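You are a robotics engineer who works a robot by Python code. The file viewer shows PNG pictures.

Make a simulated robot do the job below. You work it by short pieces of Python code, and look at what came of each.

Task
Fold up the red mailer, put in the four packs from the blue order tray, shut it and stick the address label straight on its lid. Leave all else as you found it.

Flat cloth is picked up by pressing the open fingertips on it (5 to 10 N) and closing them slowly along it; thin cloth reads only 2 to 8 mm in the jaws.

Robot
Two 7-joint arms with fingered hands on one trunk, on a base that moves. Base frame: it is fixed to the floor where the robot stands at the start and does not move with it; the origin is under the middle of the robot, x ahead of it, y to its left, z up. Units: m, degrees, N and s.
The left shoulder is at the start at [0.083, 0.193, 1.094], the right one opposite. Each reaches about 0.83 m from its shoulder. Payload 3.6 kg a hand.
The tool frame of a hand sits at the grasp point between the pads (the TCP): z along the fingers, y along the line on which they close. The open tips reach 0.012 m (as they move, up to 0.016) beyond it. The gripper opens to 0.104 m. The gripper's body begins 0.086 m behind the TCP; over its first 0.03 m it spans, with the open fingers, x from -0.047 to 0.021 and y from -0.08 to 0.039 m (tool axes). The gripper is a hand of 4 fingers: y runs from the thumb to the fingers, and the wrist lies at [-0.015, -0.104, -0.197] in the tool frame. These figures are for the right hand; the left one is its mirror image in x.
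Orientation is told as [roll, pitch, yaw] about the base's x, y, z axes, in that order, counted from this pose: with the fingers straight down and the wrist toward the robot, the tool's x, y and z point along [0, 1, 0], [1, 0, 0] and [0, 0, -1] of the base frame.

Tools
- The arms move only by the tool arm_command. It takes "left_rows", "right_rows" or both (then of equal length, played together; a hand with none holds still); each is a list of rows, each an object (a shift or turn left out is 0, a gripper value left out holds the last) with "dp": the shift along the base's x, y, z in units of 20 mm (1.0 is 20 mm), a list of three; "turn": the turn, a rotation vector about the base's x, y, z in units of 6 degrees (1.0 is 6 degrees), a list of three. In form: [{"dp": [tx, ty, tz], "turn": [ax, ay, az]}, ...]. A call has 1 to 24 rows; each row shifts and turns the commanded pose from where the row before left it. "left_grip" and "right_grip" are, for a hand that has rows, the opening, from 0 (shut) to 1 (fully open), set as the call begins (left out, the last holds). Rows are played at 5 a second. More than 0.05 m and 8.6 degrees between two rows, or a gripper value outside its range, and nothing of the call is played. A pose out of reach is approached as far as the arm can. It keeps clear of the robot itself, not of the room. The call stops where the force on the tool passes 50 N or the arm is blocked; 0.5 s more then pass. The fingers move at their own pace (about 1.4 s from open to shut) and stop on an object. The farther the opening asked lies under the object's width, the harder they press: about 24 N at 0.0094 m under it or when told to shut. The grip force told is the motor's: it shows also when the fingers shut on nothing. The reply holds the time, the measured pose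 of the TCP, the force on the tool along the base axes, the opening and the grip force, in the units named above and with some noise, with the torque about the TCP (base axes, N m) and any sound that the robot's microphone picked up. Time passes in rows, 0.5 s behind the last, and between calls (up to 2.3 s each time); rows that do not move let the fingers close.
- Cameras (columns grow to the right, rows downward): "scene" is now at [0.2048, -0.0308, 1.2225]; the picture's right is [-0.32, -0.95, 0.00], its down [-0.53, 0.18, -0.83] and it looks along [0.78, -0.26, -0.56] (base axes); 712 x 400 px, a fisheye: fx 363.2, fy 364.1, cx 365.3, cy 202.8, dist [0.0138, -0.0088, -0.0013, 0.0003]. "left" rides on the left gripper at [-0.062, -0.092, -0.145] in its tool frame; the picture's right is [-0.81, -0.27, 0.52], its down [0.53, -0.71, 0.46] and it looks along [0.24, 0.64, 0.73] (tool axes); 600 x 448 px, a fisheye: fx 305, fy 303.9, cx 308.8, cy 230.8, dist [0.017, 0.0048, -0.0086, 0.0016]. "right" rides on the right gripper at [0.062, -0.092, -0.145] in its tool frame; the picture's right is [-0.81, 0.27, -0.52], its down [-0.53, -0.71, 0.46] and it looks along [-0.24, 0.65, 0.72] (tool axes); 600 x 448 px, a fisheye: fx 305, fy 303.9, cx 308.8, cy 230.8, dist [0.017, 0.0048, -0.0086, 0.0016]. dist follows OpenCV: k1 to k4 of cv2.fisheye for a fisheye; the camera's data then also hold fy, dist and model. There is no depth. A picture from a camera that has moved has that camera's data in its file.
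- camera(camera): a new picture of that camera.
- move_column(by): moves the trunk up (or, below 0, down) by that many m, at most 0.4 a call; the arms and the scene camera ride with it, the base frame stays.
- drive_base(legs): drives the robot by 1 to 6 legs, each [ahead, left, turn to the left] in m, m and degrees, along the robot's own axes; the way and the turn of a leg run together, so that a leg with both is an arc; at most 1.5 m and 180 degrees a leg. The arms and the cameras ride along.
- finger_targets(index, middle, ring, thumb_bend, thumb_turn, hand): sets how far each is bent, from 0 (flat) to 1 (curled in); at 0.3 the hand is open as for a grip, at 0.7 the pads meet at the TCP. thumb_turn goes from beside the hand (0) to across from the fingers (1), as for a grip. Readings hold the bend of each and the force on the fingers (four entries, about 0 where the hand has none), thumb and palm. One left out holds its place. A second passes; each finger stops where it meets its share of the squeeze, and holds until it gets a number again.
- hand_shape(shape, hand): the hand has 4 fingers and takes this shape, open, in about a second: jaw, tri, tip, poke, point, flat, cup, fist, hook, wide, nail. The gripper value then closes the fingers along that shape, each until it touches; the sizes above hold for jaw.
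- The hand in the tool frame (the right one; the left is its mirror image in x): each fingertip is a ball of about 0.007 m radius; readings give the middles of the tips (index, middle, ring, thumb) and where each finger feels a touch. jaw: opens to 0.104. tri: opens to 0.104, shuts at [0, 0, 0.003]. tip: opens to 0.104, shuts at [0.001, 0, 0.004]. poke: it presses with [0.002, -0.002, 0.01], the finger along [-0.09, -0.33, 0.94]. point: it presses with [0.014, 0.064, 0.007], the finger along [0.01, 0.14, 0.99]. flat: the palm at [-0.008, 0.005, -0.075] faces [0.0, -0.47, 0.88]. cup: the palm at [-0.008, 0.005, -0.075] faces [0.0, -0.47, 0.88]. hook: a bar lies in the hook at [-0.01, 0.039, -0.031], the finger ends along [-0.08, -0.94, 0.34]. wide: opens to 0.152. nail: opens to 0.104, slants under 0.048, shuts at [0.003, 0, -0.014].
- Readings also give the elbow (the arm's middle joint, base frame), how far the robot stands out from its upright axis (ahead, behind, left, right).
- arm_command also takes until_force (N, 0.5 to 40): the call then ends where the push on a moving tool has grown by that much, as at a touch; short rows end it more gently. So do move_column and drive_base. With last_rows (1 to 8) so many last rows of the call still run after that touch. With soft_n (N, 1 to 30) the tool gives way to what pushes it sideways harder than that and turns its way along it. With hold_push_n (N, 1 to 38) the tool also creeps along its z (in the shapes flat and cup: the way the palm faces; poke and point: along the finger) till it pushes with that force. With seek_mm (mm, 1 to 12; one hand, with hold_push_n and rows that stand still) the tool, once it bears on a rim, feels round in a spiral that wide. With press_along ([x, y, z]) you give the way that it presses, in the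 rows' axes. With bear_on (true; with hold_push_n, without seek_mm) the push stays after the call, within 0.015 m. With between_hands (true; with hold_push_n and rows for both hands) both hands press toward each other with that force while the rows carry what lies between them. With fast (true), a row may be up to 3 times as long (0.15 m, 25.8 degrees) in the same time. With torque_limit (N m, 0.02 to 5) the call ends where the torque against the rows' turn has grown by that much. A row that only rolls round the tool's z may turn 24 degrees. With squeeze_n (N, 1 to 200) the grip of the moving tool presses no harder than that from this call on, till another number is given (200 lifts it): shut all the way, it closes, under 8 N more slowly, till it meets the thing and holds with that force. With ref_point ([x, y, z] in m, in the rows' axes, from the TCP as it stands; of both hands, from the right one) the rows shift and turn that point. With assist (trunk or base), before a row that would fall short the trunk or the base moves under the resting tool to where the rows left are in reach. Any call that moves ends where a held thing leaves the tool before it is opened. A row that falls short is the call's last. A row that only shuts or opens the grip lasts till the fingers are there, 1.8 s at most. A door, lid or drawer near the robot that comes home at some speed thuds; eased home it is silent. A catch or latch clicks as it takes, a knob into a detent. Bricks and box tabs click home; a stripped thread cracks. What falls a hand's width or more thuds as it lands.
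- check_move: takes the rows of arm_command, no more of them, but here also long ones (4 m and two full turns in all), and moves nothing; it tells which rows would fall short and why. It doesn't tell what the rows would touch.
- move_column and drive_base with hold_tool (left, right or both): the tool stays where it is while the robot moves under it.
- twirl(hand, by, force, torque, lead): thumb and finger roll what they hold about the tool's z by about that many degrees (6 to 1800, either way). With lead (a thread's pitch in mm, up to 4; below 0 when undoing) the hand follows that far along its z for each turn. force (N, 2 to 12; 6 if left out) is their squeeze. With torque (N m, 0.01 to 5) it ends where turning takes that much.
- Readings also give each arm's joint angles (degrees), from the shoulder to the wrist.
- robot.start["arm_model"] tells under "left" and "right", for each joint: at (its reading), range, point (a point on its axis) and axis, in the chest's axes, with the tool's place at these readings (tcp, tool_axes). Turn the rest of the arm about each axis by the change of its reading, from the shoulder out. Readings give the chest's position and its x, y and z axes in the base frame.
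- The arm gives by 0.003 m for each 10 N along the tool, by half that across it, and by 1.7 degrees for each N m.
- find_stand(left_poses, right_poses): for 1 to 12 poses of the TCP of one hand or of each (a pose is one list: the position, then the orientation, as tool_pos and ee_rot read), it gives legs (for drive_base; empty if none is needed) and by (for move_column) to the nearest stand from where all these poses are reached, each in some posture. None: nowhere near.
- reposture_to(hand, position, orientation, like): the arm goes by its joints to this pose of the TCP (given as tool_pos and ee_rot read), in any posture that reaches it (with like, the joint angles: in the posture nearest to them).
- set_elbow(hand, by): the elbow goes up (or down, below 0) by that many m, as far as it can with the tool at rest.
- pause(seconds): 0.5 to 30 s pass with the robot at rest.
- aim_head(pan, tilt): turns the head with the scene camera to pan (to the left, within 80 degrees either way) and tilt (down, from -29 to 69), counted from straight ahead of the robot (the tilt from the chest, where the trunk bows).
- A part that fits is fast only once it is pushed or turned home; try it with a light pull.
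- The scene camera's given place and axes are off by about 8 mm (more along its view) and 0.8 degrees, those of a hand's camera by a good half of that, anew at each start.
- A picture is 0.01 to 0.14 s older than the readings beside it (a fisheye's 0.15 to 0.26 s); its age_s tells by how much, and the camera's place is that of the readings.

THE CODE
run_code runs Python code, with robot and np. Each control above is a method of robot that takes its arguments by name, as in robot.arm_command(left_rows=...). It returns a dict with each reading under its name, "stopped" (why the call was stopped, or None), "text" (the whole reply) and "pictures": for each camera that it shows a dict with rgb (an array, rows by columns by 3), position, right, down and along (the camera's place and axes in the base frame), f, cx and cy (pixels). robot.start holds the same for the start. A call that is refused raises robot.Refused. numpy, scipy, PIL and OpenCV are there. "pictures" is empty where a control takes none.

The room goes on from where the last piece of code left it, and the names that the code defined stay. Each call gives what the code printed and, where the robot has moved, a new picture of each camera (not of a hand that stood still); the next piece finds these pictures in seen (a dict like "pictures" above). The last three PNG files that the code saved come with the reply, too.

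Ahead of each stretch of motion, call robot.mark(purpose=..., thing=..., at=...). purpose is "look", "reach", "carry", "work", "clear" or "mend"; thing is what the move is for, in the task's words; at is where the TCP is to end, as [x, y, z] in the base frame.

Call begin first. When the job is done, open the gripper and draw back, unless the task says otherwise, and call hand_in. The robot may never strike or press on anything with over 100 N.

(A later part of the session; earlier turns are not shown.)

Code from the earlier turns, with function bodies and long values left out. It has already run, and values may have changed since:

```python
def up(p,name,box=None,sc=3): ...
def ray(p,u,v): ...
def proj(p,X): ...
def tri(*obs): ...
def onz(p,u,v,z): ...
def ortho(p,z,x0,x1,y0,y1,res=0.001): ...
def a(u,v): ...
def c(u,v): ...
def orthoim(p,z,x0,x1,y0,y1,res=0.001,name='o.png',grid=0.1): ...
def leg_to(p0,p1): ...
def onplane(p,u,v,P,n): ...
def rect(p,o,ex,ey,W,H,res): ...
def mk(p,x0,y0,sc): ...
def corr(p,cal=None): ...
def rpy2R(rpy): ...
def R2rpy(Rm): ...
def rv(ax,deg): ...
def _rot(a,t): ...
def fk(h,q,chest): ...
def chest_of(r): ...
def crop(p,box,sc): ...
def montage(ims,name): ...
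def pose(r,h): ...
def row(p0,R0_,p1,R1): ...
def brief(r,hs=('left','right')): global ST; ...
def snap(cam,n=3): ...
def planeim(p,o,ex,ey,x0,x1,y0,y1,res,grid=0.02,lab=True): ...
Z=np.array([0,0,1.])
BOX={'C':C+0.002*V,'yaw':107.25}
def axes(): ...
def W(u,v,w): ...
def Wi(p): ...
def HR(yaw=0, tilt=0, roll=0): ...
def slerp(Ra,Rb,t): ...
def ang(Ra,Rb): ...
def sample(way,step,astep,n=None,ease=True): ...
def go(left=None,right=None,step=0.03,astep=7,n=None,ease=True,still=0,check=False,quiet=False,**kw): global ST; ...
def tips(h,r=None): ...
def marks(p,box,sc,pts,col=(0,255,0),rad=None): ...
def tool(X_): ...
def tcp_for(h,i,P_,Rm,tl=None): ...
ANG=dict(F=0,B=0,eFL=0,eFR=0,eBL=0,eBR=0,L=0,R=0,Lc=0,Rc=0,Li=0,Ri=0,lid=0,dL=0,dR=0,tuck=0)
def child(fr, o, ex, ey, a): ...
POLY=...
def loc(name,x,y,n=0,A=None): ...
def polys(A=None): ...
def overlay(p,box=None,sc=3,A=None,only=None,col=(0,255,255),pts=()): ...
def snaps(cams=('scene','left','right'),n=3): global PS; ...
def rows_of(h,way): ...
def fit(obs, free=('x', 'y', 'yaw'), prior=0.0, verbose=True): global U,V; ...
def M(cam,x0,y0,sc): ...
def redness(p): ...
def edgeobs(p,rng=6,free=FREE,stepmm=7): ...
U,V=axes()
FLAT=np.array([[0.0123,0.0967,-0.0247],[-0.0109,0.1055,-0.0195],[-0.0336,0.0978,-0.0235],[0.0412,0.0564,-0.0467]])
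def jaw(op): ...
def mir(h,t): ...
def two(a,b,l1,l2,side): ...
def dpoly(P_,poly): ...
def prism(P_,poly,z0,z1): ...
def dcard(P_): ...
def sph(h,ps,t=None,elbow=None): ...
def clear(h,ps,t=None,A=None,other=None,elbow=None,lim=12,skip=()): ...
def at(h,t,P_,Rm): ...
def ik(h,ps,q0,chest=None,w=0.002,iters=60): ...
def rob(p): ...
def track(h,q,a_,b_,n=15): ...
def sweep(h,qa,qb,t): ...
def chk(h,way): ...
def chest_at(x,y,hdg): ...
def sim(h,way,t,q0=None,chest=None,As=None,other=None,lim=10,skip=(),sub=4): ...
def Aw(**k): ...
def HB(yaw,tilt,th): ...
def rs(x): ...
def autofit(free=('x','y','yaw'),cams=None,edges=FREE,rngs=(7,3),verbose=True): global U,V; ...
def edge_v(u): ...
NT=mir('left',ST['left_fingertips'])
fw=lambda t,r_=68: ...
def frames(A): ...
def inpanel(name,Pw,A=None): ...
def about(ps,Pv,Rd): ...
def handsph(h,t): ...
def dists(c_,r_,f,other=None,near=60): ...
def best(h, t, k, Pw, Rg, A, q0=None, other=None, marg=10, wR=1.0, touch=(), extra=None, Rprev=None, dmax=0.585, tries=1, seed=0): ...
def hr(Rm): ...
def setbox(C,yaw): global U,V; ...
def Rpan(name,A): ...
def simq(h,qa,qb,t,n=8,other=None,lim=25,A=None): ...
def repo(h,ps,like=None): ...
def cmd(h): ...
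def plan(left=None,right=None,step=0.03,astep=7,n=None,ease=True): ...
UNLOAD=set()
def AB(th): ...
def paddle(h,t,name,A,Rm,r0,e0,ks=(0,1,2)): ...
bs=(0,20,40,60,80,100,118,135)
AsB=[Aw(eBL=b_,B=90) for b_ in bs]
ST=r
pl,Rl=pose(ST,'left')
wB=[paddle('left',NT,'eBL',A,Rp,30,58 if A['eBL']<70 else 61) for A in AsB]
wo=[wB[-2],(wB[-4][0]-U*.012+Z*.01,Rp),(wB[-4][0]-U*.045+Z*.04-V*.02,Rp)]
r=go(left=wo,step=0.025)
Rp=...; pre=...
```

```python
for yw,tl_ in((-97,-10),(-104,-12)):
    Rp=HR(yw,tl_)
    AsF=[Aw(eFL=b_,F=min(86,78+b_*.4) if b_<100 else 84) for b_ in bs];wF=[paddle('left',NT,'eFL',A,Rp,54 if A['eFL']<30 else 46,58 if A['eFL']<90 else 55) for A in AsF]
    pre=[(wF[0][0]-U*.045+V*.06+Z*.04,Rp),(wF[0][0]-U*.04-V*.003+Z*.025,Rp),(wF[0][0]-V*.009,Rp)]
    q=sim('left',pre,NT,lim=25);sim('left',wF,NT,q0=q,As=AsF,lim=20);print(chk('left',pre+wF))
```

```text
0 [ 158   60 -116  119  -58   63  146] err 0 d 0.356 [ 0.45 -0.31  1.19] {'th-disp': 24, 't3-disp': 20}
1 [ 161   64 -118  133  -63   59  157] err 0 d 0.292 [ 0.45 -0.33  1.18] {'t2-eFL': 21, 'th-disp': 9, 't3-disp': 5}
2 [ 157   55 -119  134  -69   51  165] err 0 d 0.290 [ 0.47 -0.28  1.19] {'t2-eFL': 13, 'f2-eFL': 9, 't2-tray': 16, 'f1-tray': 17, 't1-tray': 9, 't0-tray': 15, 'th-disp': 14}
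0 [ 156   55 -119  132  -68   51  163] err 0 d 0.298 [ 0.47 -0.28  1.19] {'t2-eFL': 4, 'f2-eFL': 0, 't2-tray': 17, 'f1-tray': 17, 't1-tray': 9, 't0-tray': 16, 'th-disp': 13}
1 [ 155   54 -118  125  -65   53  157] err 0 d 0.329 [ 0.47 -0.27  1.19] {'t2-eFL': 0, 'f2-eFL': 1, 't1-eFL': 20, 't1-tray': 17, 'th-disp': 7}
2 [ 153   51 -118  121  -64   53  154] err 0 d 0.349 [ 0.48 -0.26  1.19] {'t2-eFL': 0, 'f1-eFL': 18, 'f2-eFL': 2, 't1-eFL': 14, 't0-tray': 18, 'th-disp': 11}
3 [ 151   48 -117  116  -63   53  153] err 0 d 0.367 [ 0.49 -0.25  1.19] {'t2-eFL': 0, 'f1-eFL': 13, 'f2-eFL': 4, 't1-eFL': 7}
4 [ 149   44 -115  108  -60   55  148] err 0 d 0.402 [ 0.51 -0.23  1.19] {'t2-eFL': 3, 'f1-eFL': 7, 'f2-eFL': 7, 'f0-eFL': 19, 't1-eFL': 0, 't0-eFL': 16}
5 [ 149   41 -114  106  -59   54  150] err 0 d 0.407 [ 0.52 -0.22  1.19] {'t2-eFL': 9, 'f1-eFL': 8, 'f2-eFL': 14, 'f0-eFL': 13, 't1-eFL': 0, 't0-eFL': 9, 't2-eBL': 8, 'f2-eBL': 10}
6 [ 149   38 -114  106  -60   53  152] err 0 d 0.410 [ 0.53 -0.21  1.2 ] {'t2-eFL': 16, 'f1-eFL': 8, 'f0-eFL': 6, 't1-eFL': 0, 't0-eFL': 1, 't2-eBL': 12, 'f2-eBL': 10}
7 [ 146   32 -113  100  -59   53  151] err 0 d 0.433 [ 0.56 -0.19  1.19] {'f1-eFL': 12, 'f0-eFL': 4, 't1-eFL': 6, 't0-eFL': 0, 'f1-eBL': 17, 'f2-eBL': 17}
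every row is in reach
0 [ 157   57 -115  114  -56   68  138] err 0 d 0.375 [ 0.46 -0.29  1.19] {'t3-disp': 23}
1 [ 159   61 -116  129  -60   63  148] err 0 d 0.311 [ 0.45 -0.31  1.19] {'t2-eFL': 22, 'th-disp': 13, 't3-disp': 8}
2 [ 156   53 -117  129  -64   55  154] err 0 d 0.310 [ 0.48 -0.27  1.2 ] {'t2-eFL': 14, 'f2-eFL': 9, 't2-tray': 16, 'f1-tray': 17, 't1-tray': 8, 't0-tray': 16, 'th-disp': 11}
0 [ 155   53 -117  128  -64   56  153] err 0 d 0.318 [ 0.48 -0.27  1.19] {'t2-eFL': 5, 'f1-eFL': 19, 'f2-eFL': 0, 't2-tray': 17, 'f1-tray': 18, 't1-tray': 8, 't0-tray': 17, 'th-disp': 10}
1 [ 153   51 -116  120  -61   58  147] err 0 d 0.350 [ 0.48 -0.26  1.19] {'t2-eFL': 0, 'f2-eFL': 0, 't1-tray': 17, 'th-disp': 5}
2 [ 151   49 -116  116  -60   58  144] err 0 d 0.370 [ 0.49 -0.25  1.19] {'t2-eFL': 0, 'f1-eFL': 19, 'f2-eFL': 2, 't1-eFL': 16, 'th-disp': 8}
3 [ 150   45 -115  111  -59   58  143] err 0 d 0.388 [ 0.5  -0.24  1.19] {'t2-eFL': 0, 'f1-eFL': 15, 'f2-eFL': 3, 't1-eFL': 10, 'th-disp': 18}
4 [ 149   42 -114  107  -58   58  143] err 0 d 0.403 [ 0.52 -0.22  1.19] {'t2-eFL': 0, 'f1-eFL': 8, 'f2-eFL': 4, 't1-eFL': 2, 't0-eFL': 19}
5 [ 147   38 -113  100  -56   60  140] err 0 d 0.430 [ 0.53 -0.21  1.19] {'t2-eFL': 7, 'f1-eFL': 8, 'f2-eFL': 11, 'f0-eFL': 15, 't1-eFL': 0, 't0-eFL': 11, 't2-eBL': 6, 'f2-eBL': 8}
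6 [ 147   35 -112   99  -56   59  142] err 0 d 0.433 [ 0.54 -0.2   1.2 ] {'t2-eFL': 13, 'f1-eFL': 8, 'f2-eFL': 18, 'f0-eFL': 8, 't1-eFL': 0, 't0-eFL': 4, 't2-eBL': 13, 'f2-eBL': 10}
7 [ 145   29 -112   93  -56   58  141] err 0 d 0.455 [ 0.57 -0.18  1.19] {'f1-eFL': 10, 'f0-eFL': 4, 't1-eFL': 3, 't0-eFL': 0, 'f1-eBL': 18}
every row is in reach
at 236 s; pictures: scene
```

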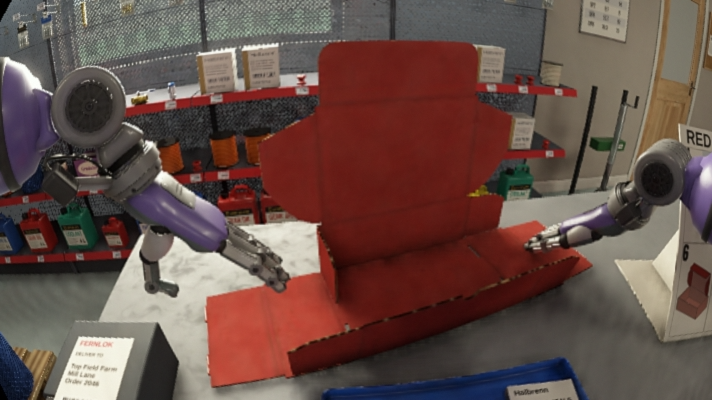

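```python
Rp=HR(-97,-24)
wF=[paddle('left',NT,'eFL',A,Rp,55 if A['eFL']<30 else 46,58 if A['eFL']<90 else 56) for A in AsF]
pre=[(wF[0][0]-U*.04+V*.06+Z*.04,Rp),(wF[0][0]-U*.035-V*.003+Z*.035,Rp),(wF[0][0]-V*.009,Rp)]
q=sim('left',pre,NT,lim=25);sim('left',wF,NT,q0=q,As=AsF,lim=20,skip=('eFL',));c_=chk('left',pre+wF);print(c_)
ok=all(min(list(clear('left',w,NT,lim=99,skip=[k for k in POLY]).values()))>6 for w in pre+wF);print(ok)
if ok and c_.startswith('every'):
    robot.mark(purpose='reach',thing='mailer front-left ear',at=[float(x) for x in pre[-1][0]])
    r=go(left=pre,step=0.03);print(Wi(tips('left')).round())
    robot.mark(purpose='work',thing='mailer front-left ear',at=[float(x) for x in wF[-1][0]])
    r=go(left=wF,step=0.018);print(Wi(tips('left')).round())
    snaps(('left','scene'),n=1);A=Aw(eFL=135,F=84)
    montage([overlay(PS['left'],sc=1,A=A),overlay(PS['scene'],sc=1,A=A)],'a.png')
    wo=[wF[-2],(wF[-4][0]-U*.008+Z*.01,Rp),(wF[-4][0]-U*.05+Z*.03+V*.03,HR(-92,-15))]
    robot.mark(purpose='clear',thing='mailer front-left ear',at=[float(x) for x in wo[-1][0]])
    r=go(left=wo,step=0.025)
    snaps(n=2);ANG.update(eFL=90,F=82)
    overlay(PS['left'],sc=2).save('b.png');overlay(PS['scene'],sc=2).save('c.png')
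```

```text
0 [ 163   48 -117  115  -59   72  154] err 0 d 0.370 [ 0.49 -0.27  1.23] {}
1 [ 167   50 -116  129  -59   69  165] err 0 d 0.314 [ 0.49 -0.29  1.24] {}
2 [ 163   42 -118  129  -64   61  171] err 0 d 0.311 [ 0.52 -0.25  1.24] {'t2-eFL': 13, 'f2-eFL': 9, 't2-tray': 17, 'f1-tray': 17, 't1-tray': 8, 't0-tray': 17}
0 [ 162   42 -118  128  -64   61  169] err 0 d 0.319 [ 0.52 -0.25  1.24] {'t2-tray': 18, 'f1-tray': 18, 't1-tray': 8, 't0-tray': 17}
1 [ 161   42 -118  121  -63   64  164] err 0 d 0.347 [ 0.52 -0.25  1.24] {'t1-tray': 17}
2 [ 158   40 -118  117  -63   63  161] err 0 d 0.366 [ 0.52 -0.23  1.23] {'t0-tray': 18}
3 [ 157   37 -117  112  -62   64  159] err 0 d 0.385 [ 0.54 -0.22  1.23] {}
4 [ 155   34 -117  108  -61   64  159] err 0 d 0.401 [ 0.55 -0.21  1.23] {}
5 [ 154   30 -115  100  -59   66  155] err 0 d 0.430 [ 0.57 -0.2   1.23] {'t2-eBL': 6, 'f2-eBL': 8}
6 [ 151   24 -115   93  -59   66  154] err 0 d 0.457 [ 0.59 -0.18  1.22] {'t2-eBL': 15, 'f1-eBL': 10, 'f2-eBL': 10}
7 [ 151   22 -114   93  -59   65  155] err 0 d 0.458 [ 0.61 -0.17  1.22] {}
every row is in reach
True
t 238.3 stopped None
left [0.7892, -0.146, 0.9487] [0.0, 24.2, 11.2] F [-0.1, 0.3, 0.1] T [0.01, 0.05, 0.02] w 0.103 0.1 fingers ff [0.0, 0.1, 0.0, 0.0, 0.1, 0.0]
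   q [159.7, 43.0, -113.7, 129.1, -65.8, 63.7, 172.4] elbow [0.5128, -0.2438, 1.2293]
  >> right_touch: [-, [-0.0093, 0.108, -0.0167], -, -]
  >> left joints allow a turn about the tool's z of: [280.0, 0.0]
  >> stops so far: 1
[[-184. -161.   50.]
 [-175. -139.   42.]
 [-177. -116.   49.]
 [-293. -136.   88.]]
t 241.2 stopped None
left [0.8424, -0.0042, 0.9513] [0.2, 24.0, 12.0] F [-1.4, 0.1, -0.4] T [-0.01, 0.04, 0.01] w 0.1011 0.2 fingers ff [1.2, 0.0, 0.0, 0.0, 0.0, 0.0]
   q [148.0, 23.3, -110.3, 92.6, -62.2, 67.9, 157.5] elbow [0.6021, -0.1673, 1.208]
  >> left_touch: [[-0.0153, 0.1018, -0.021], -, -, -]
  >> right_touch: [-, [-0.011, 0.1073, -0.0167], -, -]
  >> left joints allow a turn about the tool's z of: [80.0, -20.0]
  >> stops so far: 1
[[ -91.  -41.   51.]
 [ -78.  -19.   44.]
 [ -84.    3.   51.]
 [-198.  -18.   91.]]
t 243.3 stopped None
left [0.7388, -0.0398, 0.9789] [-0.4, 14.7, 15.9] F [0.0, 0.4, 0.2] T [0.0, 0.01, 0.0] w 0.1028 0.2 fingers ff [0.1, 0.0, 0.1, 0.1, 0.1, 0.0]
   q [152.9, 48.1, -110.1, 105.9, -59.7, 67.9, 151.5] elbow [0.4916, -0.2487, 1.1978]
  >> right_touch: [-, [-0.0101, 0.1069, -0.0174], -, -]
  >> left joints allow a turn about the tool's z of: [330.0, -10.0]
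  >> stops so far: 1
at 243 s; pictures: scene, left, a.png, b.png, c.png
```

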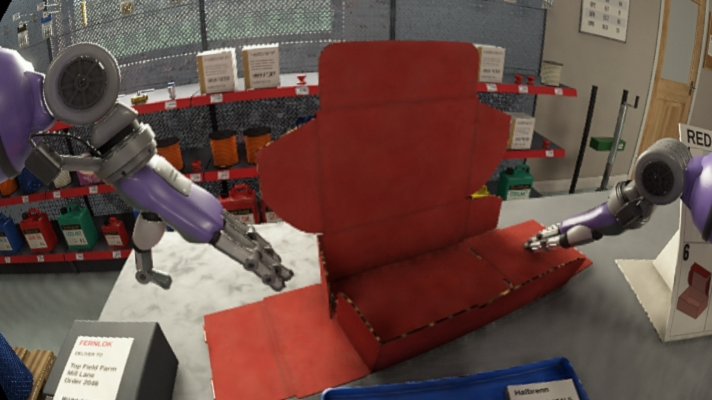

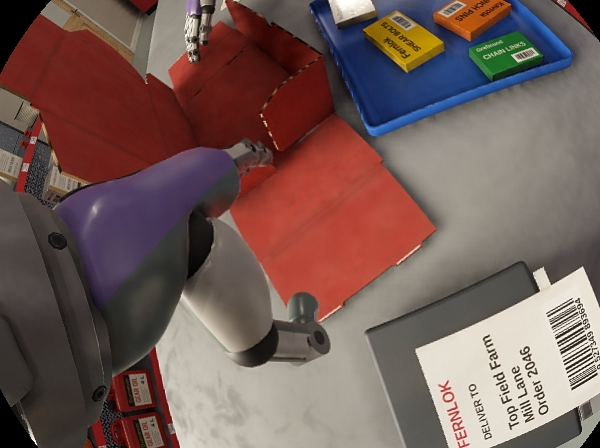

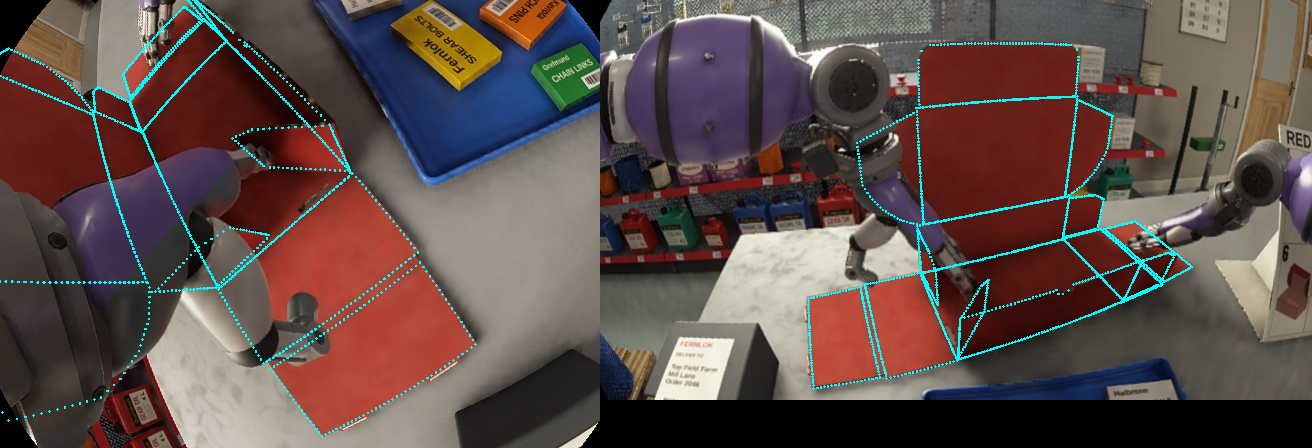

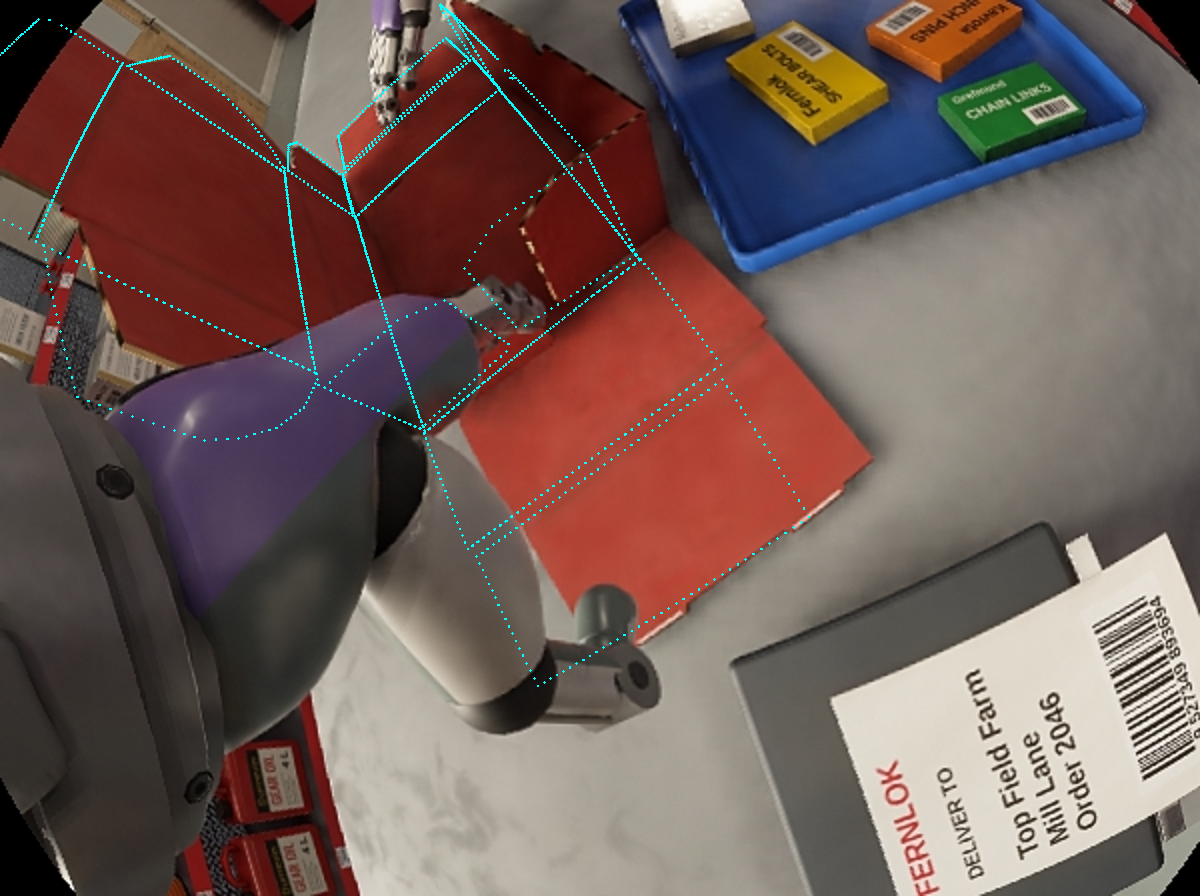

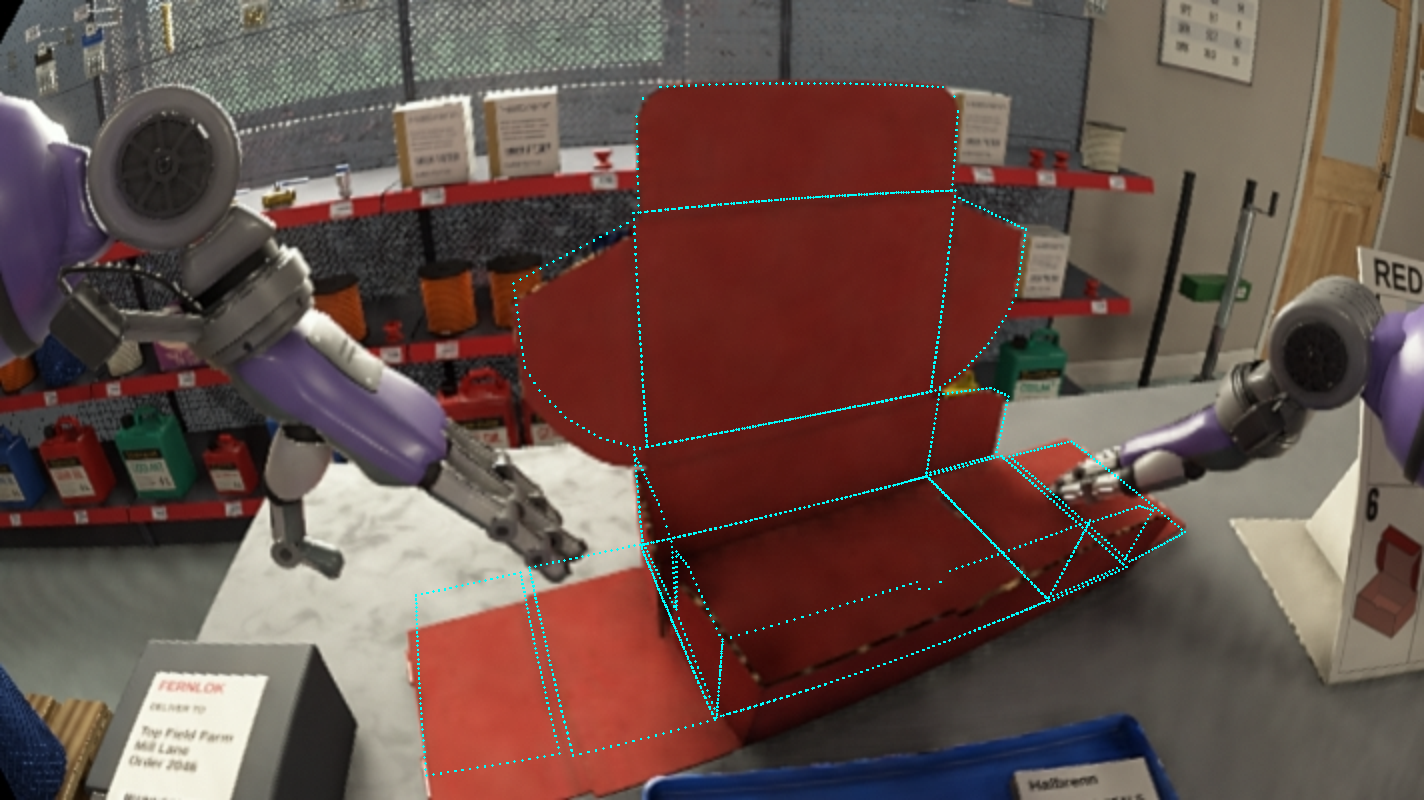

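```python
snaps(n=3)
crop(PS['scene'],(180,170,620,400),3).save('a.png');crop(PS['left'],(150,0,600,336),3).save('b.png');crop(PS['right'],(0,0,600,448),2).save('c.png')
```

```text
at 243 s; pictures: a.png, b.png, c.png
```

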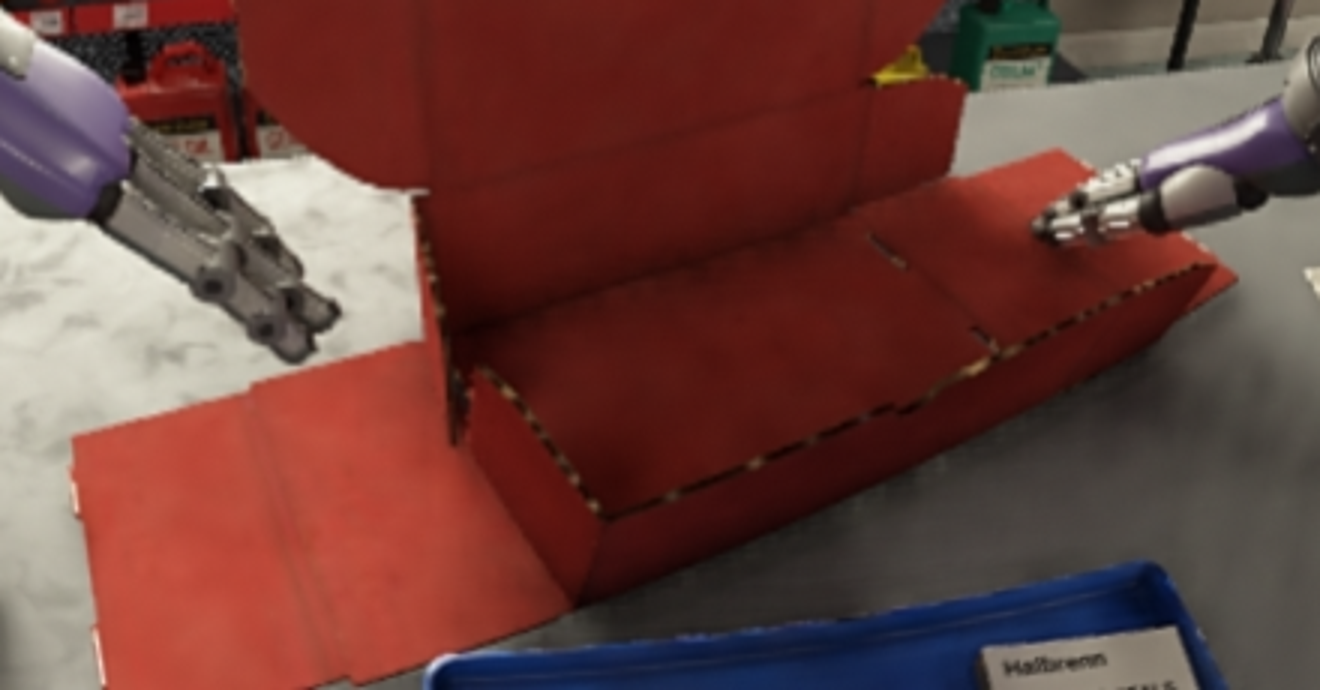

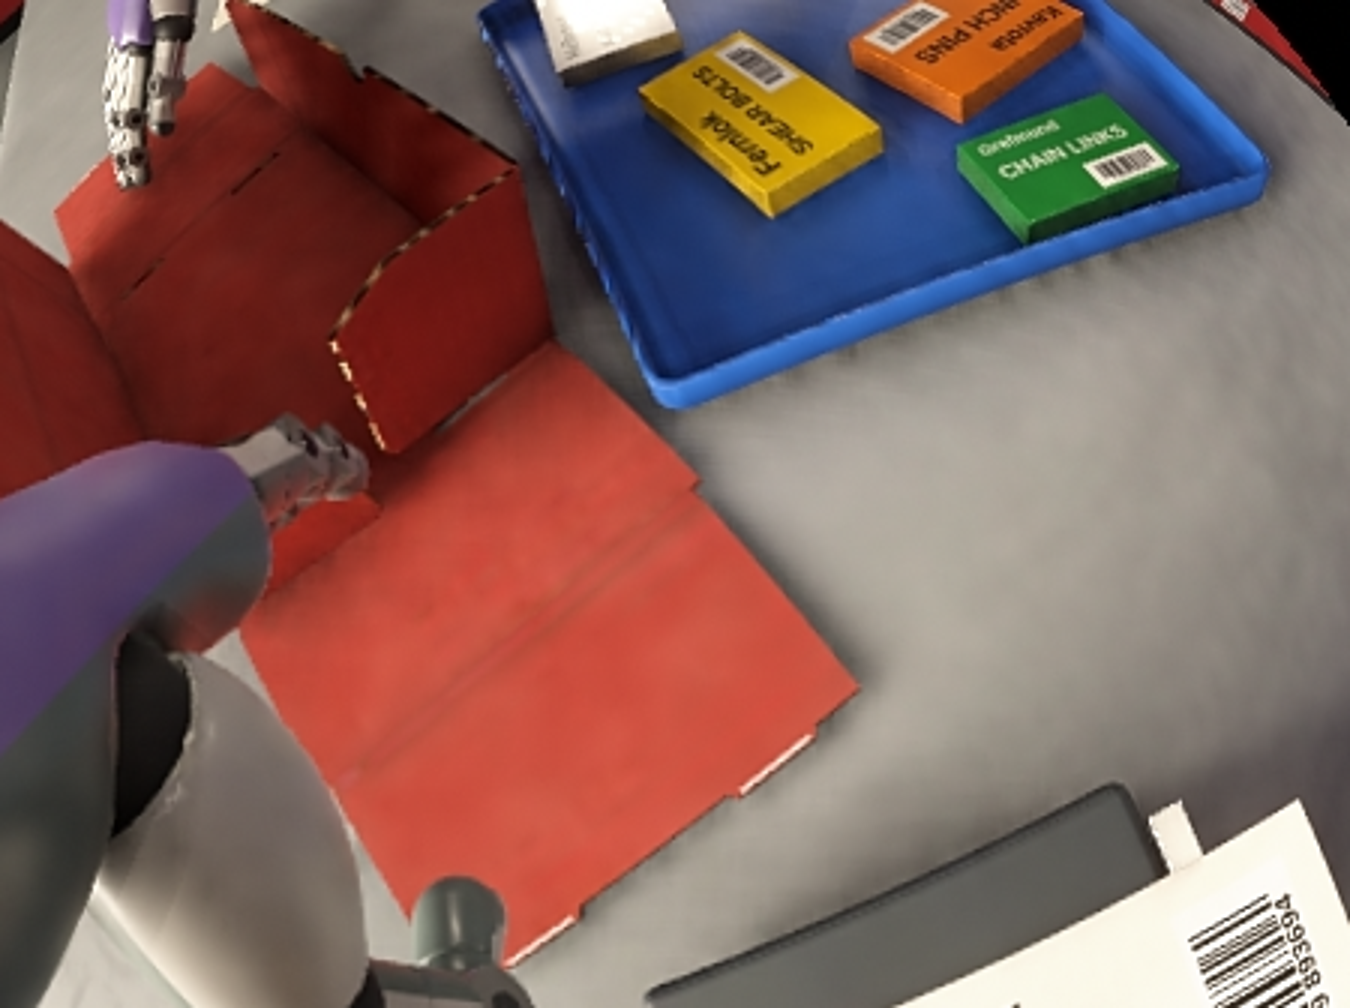

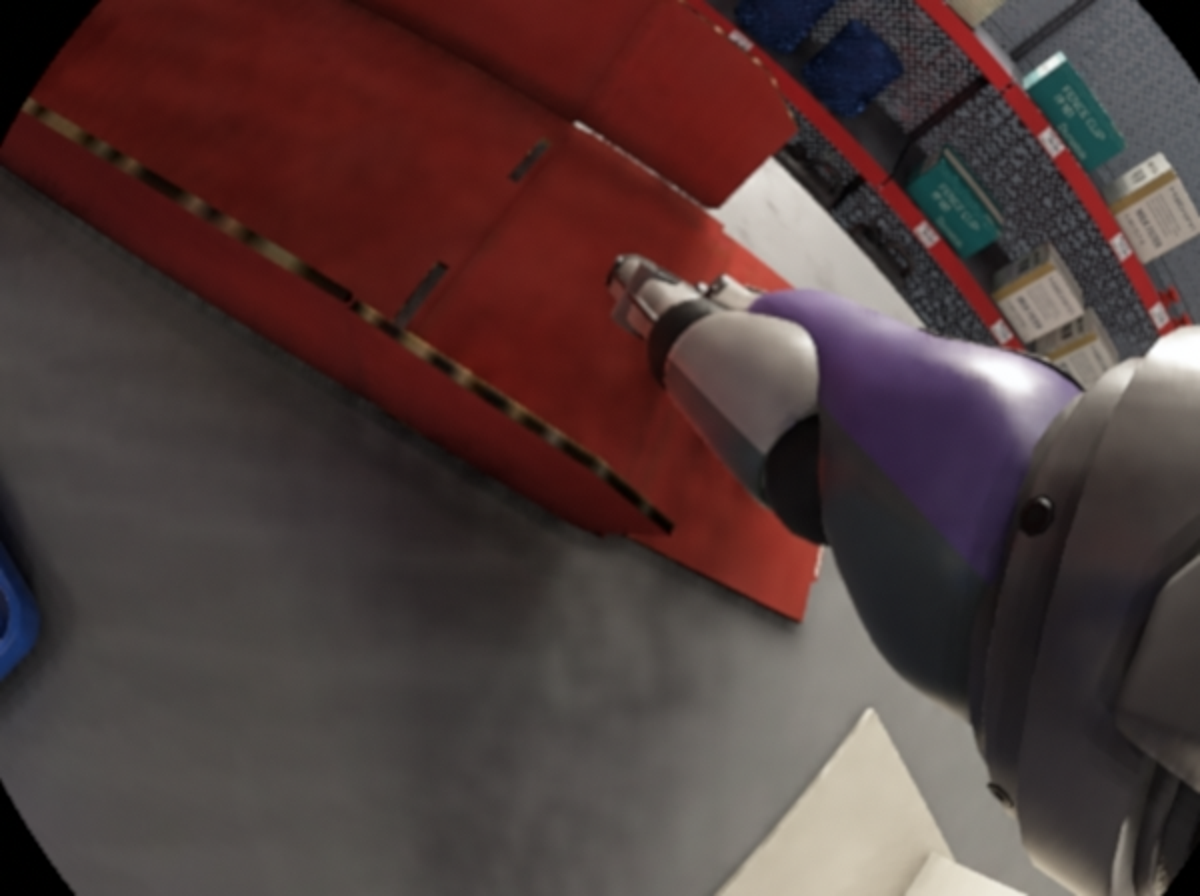

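```python
PT2=dict(PS['left'])
mS=M('scene',180,170,3);mL=M('left',150,0,3);mR=M('right',0,0,2)
setbox(BOX['C']-V*.018,BOX['yaw']+4.5);ANG.update(eBL=80,eFL=92,F=75)
obs=[(mL(859,688),'Li',-76,77.5),(mL(700,485),'L',-82.5,83),(mL(555,340),'base',-123.5,-82),(mL(517,165),'F',-122,81),(mL(331,343),'eFL',63,76.5),(mL(383,450),'eFL',7,76.5),(mL(381,508),'eBL',7,76.5),(mL(53,213),'Ri',76,77.5),(mL(212,63),'Ri',-76,77.5),(mL(226,3),'eFR',63,76.5),
(mS(72,437),'Li',76,77.5),(mS(251,384),'L',82.5,83),(mS(1238,279),'Ri',-76,77.5),(mS(1058,148),'Ri',76,77.5),(mS(607,519),'F',-122,81),(mS(576,604),'base',-123.5,-82),(mS(478,366),'eFL',63,76.5),(mS(453,444),'eBL',7,76.5),(mS(417,197),'B',-122,81),(mS(966,84),'eBR',63,76.5),
(mR(801,621),'Ri',-76,77.5),(mR(399,322),'base',119,-60),(mR(444,265),'base',119,-26),(mR(514,178),'base',119,26),(mR(548,142),'base',119,60),(mR(673,530),'eFR',63,76.5),(mR(797,130),'eBR',63,76.5)]
fit(obs,('x','y','yaw','F','B','eFL','eBL'))
overlay(PS['scene'],sc=2).save('a.png');overlay(PS['left'],sc=2).save('b.png')
print(Wi(tips('right')).round())
```

```text
{'C': array([1.0197, 0.0593, 0.8822]), 'yaw': np.float64(112.4223156943515)} {'F': np.float64(73.8), 'B': np.float64(90.3), 'eFL': np.float64(78.0), 'eBL': np.float64(77.6)} res [-5.5 -2.2 -4.7 -3.2 -2.8 -0.5 -3.7 -2.9 -0.1 -3.7 -0.2 -0.6 -2.1  0.3 -0.4 -1.3 -0.9 -1.4 -1.3 -0.4  3.6 -0.9  2.4 -0.8 -0.  -0.3  0.1 -0.1  2.2  0.3 -0.2
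  0.6 -1.   1.2 -0.1  0.8  1.1  0.1  1.5  0.7 -1.  -0.1 -5.4  3.6 -0.9 -3.  -1.7 -0.1 -0.7 -2.  -2.4 -5.9 -0.  -2.1]
[[200.   6.  12.]
 [223.  16.   4.]
 [245.   6.  11.]
 [171. -27.  39.]]
at 243 s; pictures: a.png, b.png
```

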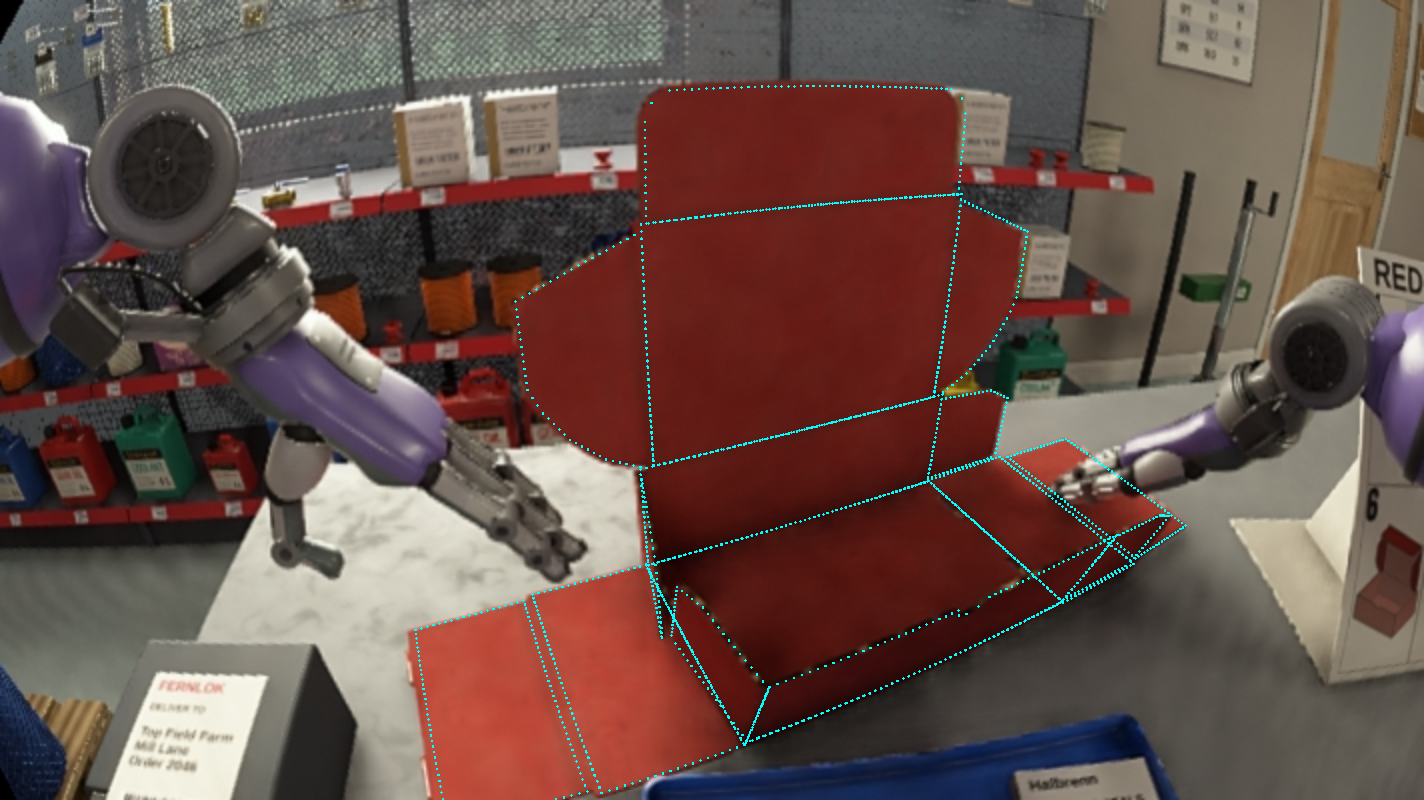

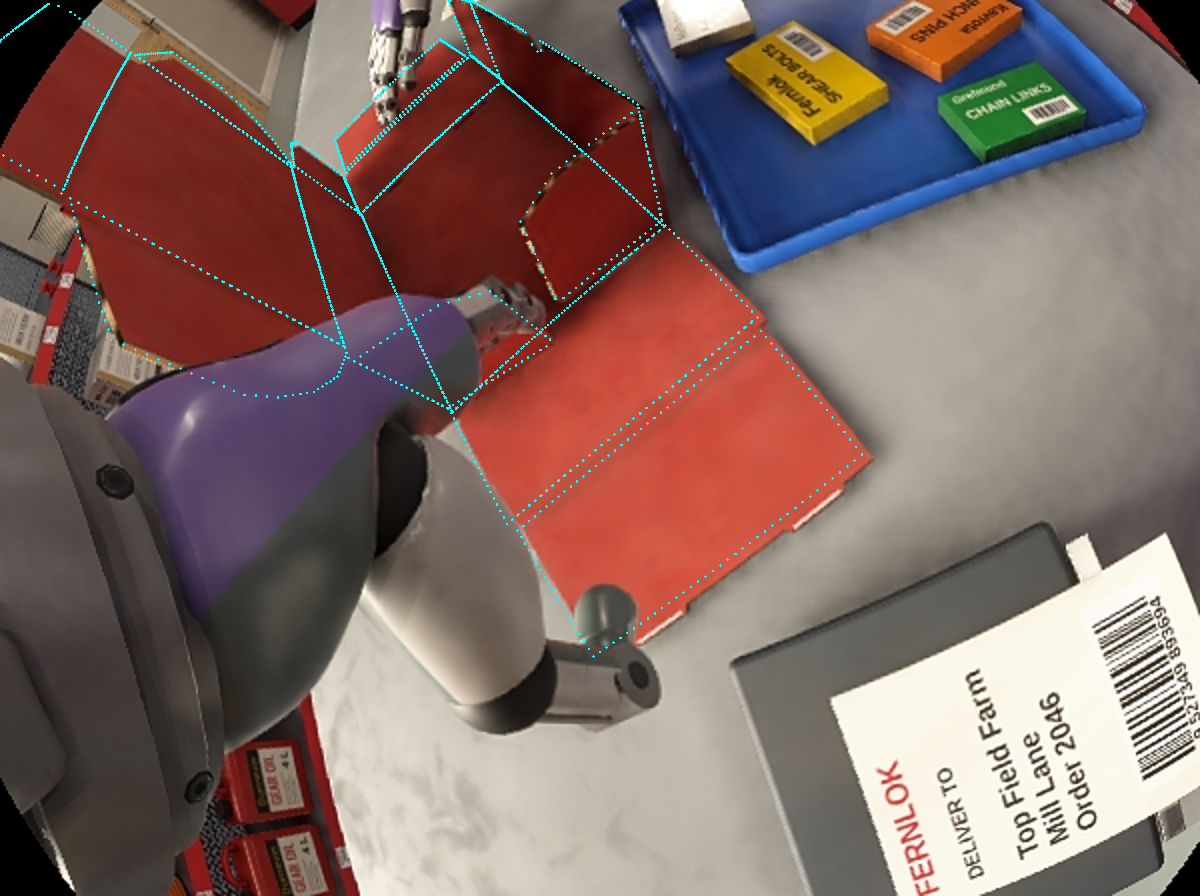

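```python
BOXNOW=dict(C=BOX['C'].copy(),yaw=BOX['yaw'])
q0=ST['right_joint angles']
for C_,yw in(((1.02,.059),112),((.92,.06),95),((.86,.06),95),((.80,.06),95),((.80,.06),102)):
    setbox(C_,yw)
    for u,tl_ in((45,0),(85,0),(85,15)):
        ps=(W(u,-83,48),HR(0,tl_));q,e,el=ik('right',ps,[-30,120,75,115,100,-80,60]);print(C_,yw,u,tl_,q.round(),round(e*1e3),el.round(2))
setbox(BOXNOW['C'],BOXNOW['yaw'])
```

```text
(1.02, 0.059) 112 45 0 [-34. 106.  72. 131.  71. -62.  47.] 0 [ 1.39 -0.25  1.13]
(1.02, 0.059) 112 85 0 [-34. 102.  72. 126.  75. -60.  37.] 0 [ 1.4  -0.27  1.12]
(1.02, 0.059) 112 85 15 [-37.  92.  69. 135.  56. -47.  45.] 0 [ 1.41 -0.32  1.1 ]
(0.92, 0.06) 95 45 0 [-32. 137.  70. 133.  64. -77.  95.] 0 [ 1.28 -0.14  1.19]
(0.92, 0.06) 95 85 0 [-32. 128.  69. 135.  63. -75.  89.] 0 [ 1.32 -0.17  1.18]
(0.92, 0.06) 95 85 15 [-40. 126.  72. 144.  41. -83.  97.] 6 [ 1.32 -0.17  1.15]
(0.86, 0.06) 95 45 0 [-45. 147.  84. 127.  62. -88.  97.] 0 [ 1.22 -0.1   1.15]
(0.86, 0.06) 95 85 0 [-32. 141.  70. 131.  65. -77.  97.] 0 [ 1.26 -0.13  1.2 ]
(0.86, 0.06) 95 85 15 [-35. 142.  67. 141.  44. -85. 110.] 0 [ 1.25 -0.13  1.18]
(0.8, 0.06) 95 45 0 [-50. 147.  88. 122.  65. -96. 103.] 113 [ 1.22 -0.1   1.07]
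(0.8, 0.06) 95 85 0 [-48. 147.  87. 124.  62. -91.  98.] 42 [ 1.22 -0.1   1.08]
(0.8, 0.06) 95 85 15 [ -64.  147.   97.  134.   38. -108.   97.] 53 [ 1.22 -0.1   1.13]
(0.8, 0.06) 102 45 0 [-49. 147.  87. 121.  63. -88.  93.] 74 [ 1.22 -0.1   1.07]
(0.8, 0.06) 102 85 0 [-43. 147.  82. 123.  62. -80.  89.] 0 [ 1.22 -0.11  1.16]
(0.8, 0.06) 102 85 15 [-42. 147.  75. 134.  42. -84. 102.] 0 [ 1.23 -0.11  1.16]
at 243 s; pictures: none, as the robot has not moved
```

```python
WORK=((0.92,0.085),95)
setbox(*WORK)
LW=at('left',NT[3],W(-322,-38,62),HR(-88,14))
Aw0=Aw(F=88)
ql=sim('left',[LW],NT,As=[Aw0],lim=40)
PW=(W(70,-82.5,48),HR(0,0));sim('right',[PW],jaw(.002),As=[Aw0],q0=[-30,120,75,115,100,-80,60],lim=30)
setbox(BOXNOW['C'],BOXNOW['yaw'])
pl,Rl=pose(ST,'left');wl=[((pl+LW[0])/2+Z*.025,slerp(Rl,LW[1],.3)),LW];sim('left',wl,NT,lim=40)
Rg=HR(0,90-ANG['F']);G=W(*loc('F',70,50,-1));dn=Rg[:,2]
AB_=(G-dn*.075,Rg)
pR,RR=pose(ST,'right')
wr_=[(pR+Z*.03,RR),at('right',FLAT[1],W(215,0,95),HR(6,-12)),at('right',FLAT[1],W(150,-10,140),HR(3,2)),AB_]
q=sim('right',wr_,FLAT,lim=30);sim('right',[AB_,(G,Rg)],jaw(.05),q0=q,lim=30)
print(chk('right',wr_+[(G,Rg)]),chk('left',wl))
```

```text
0 [ 131   58 -101   74  -35   75   98] err 0 d 0.514 [ 0.46 -0.27  1.11] {}
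0 [-33 132  70 129  63 -74  87] err 0 d 0.311 [ 1.3  -0.16  1.18] {'t2-F': 2, 'f1-F': 9, 'f2-F': 10, 'f0-F': 9, 'th-F': 2, 't3-F': -2, 't1-F': 2, 't0-F': 2, 't2-eFR': 18, 'f2-eFR': 22}
0 [ 148   55 -107   95  -53   71  132] err 0 d 0.449 [ 0.47 -0.27  1.17] {}
1 [ 131   58 -101   74  -35   75   98] err 0 d 0.514 [ 0.46 -0.27  1.11] {}
0 [-31 102  66 102  91 -65  10] err 0 d 0.425 [ 1.4  -0.27  1.12] {'t1-Rc': 28, 't1-Ri': 27, 't1-table': 29, 'neck-card': 27, 'wrist-card': 22}
1 [-25 103  70  97 100 -76  -3] err 0 d 0.443 [ 1.4  -0.27  1.14] {'neck-card': 23}
2 [-22  93  73 120  91 -67  15] err 0 d 0.353 [ 1.41 -0.32  1.11] {}
3 [-22  87  73 141  72 -58  39] err 0 d 0.257 [ 1.42 -0.34  1.09] {}
0 [-22  87  73 141  72 -58  39] err 0 d 0.257 [ 1.42 -0.34  1.09] {}
1 [-31  90  63 139  53 -47  48] err 0 d 0.264 [ 1.42 -0.33  1.09] {'t2-F': 24, 'f1-F': 29, 'f2-F': 30, 'f0-F': 29, 'th-F': 26, 't3-F': 24, 't1-F': 24, 't0-F': 24}
every row is in reach every row is in reach
at 243 s; pictures: scene
```

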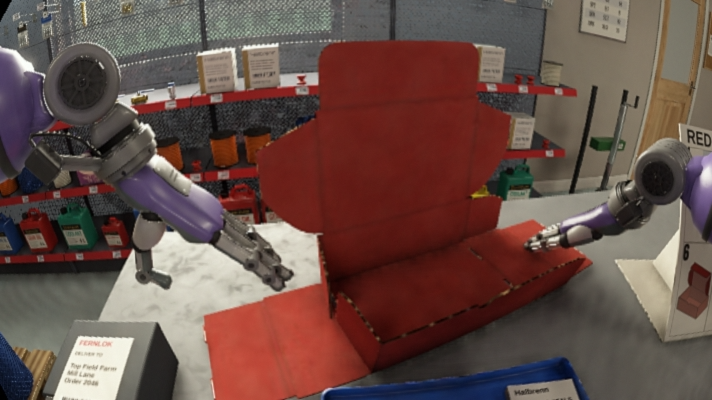

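```python
robot.mark(purpose='reach',thing='mailer front wall',at=[float(x) for x in G])
UNLOAD.add('right');r=go(left=wl,right=wr_,step=0.035,astep=8)
r=robot.hand_shape(shape='jaw',hand='right');brief(r,['right']);print(ST['right_fingertips'])
snaps(n=2)
overlay(PS['scene'],sc=2).save('a.png');overlay(PS['right'],sc=2).save('b.png');overlay(PS['left'],sc=2).save('c.png')
```

```text
t 246.3 stopped None
left [0.628, 0.0252, 0.9353] [0.1, -13.7, 7.5] F [0.3, 0.8, 0.2] T [0.02, 0.04, 0.0] w 0.1028 0.0 fingers ff [0.1, 0.0, 0.1, 0.1, 0.1, 0.0]
   q [132.0, 57.9, -103.0, 74.3, -33.7, 74.4, 98.0] elbow [0.4569, -0.27, 1.1187]
right [1.1334, -0.0302, 1.0009] [0.1, -15.2, 112.3] F [0.4, -1.0, 0.4] T [0.01, 0.03, 0.03] w 0.0961 0.1 flat ff [0.1, 0.0, 0.1, 0.0, 0.1, 0.1]
   q [-16.8, 86.1, 68.8, 141.5, 73.4, -60.3, 38.2] elbow [1.4206, -0.346, 1.0912]
  >> left joints allow a turn about the tool's z of: [290.0, -50.0]
  >> right joints allow a turn about the tool's z of: [0.0, -220.0]
  >> stops so far: 1
t 247.2 stopped None
right [1.1334, -0.0302, 1.0007] [0.1, -15.2, 112.3] F [0.5, -0.3, 0.4] T [-0.03, 0.03, 0.0] w 0.0963 0.0 jaw ff [0.0, 0.0, 0.0, 0.1, 0.1, 0.0]
   q [-16.9, 86.1, 68.8, 141.5, 73.4, -60.3, 38.1] elbow [1.4206, -0.346, 1.0912]
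  >> stops so far: 1
[[0.0055, 0.0588, 0.0027], [-0.0112, 0.0616, 0.003], [-0.0282, 0.0624, -0.0009], [0.0093, -0.0531, 0.0034]]
at 248 s; pictures: scene, right, left, a.png, b.png, c.png
```

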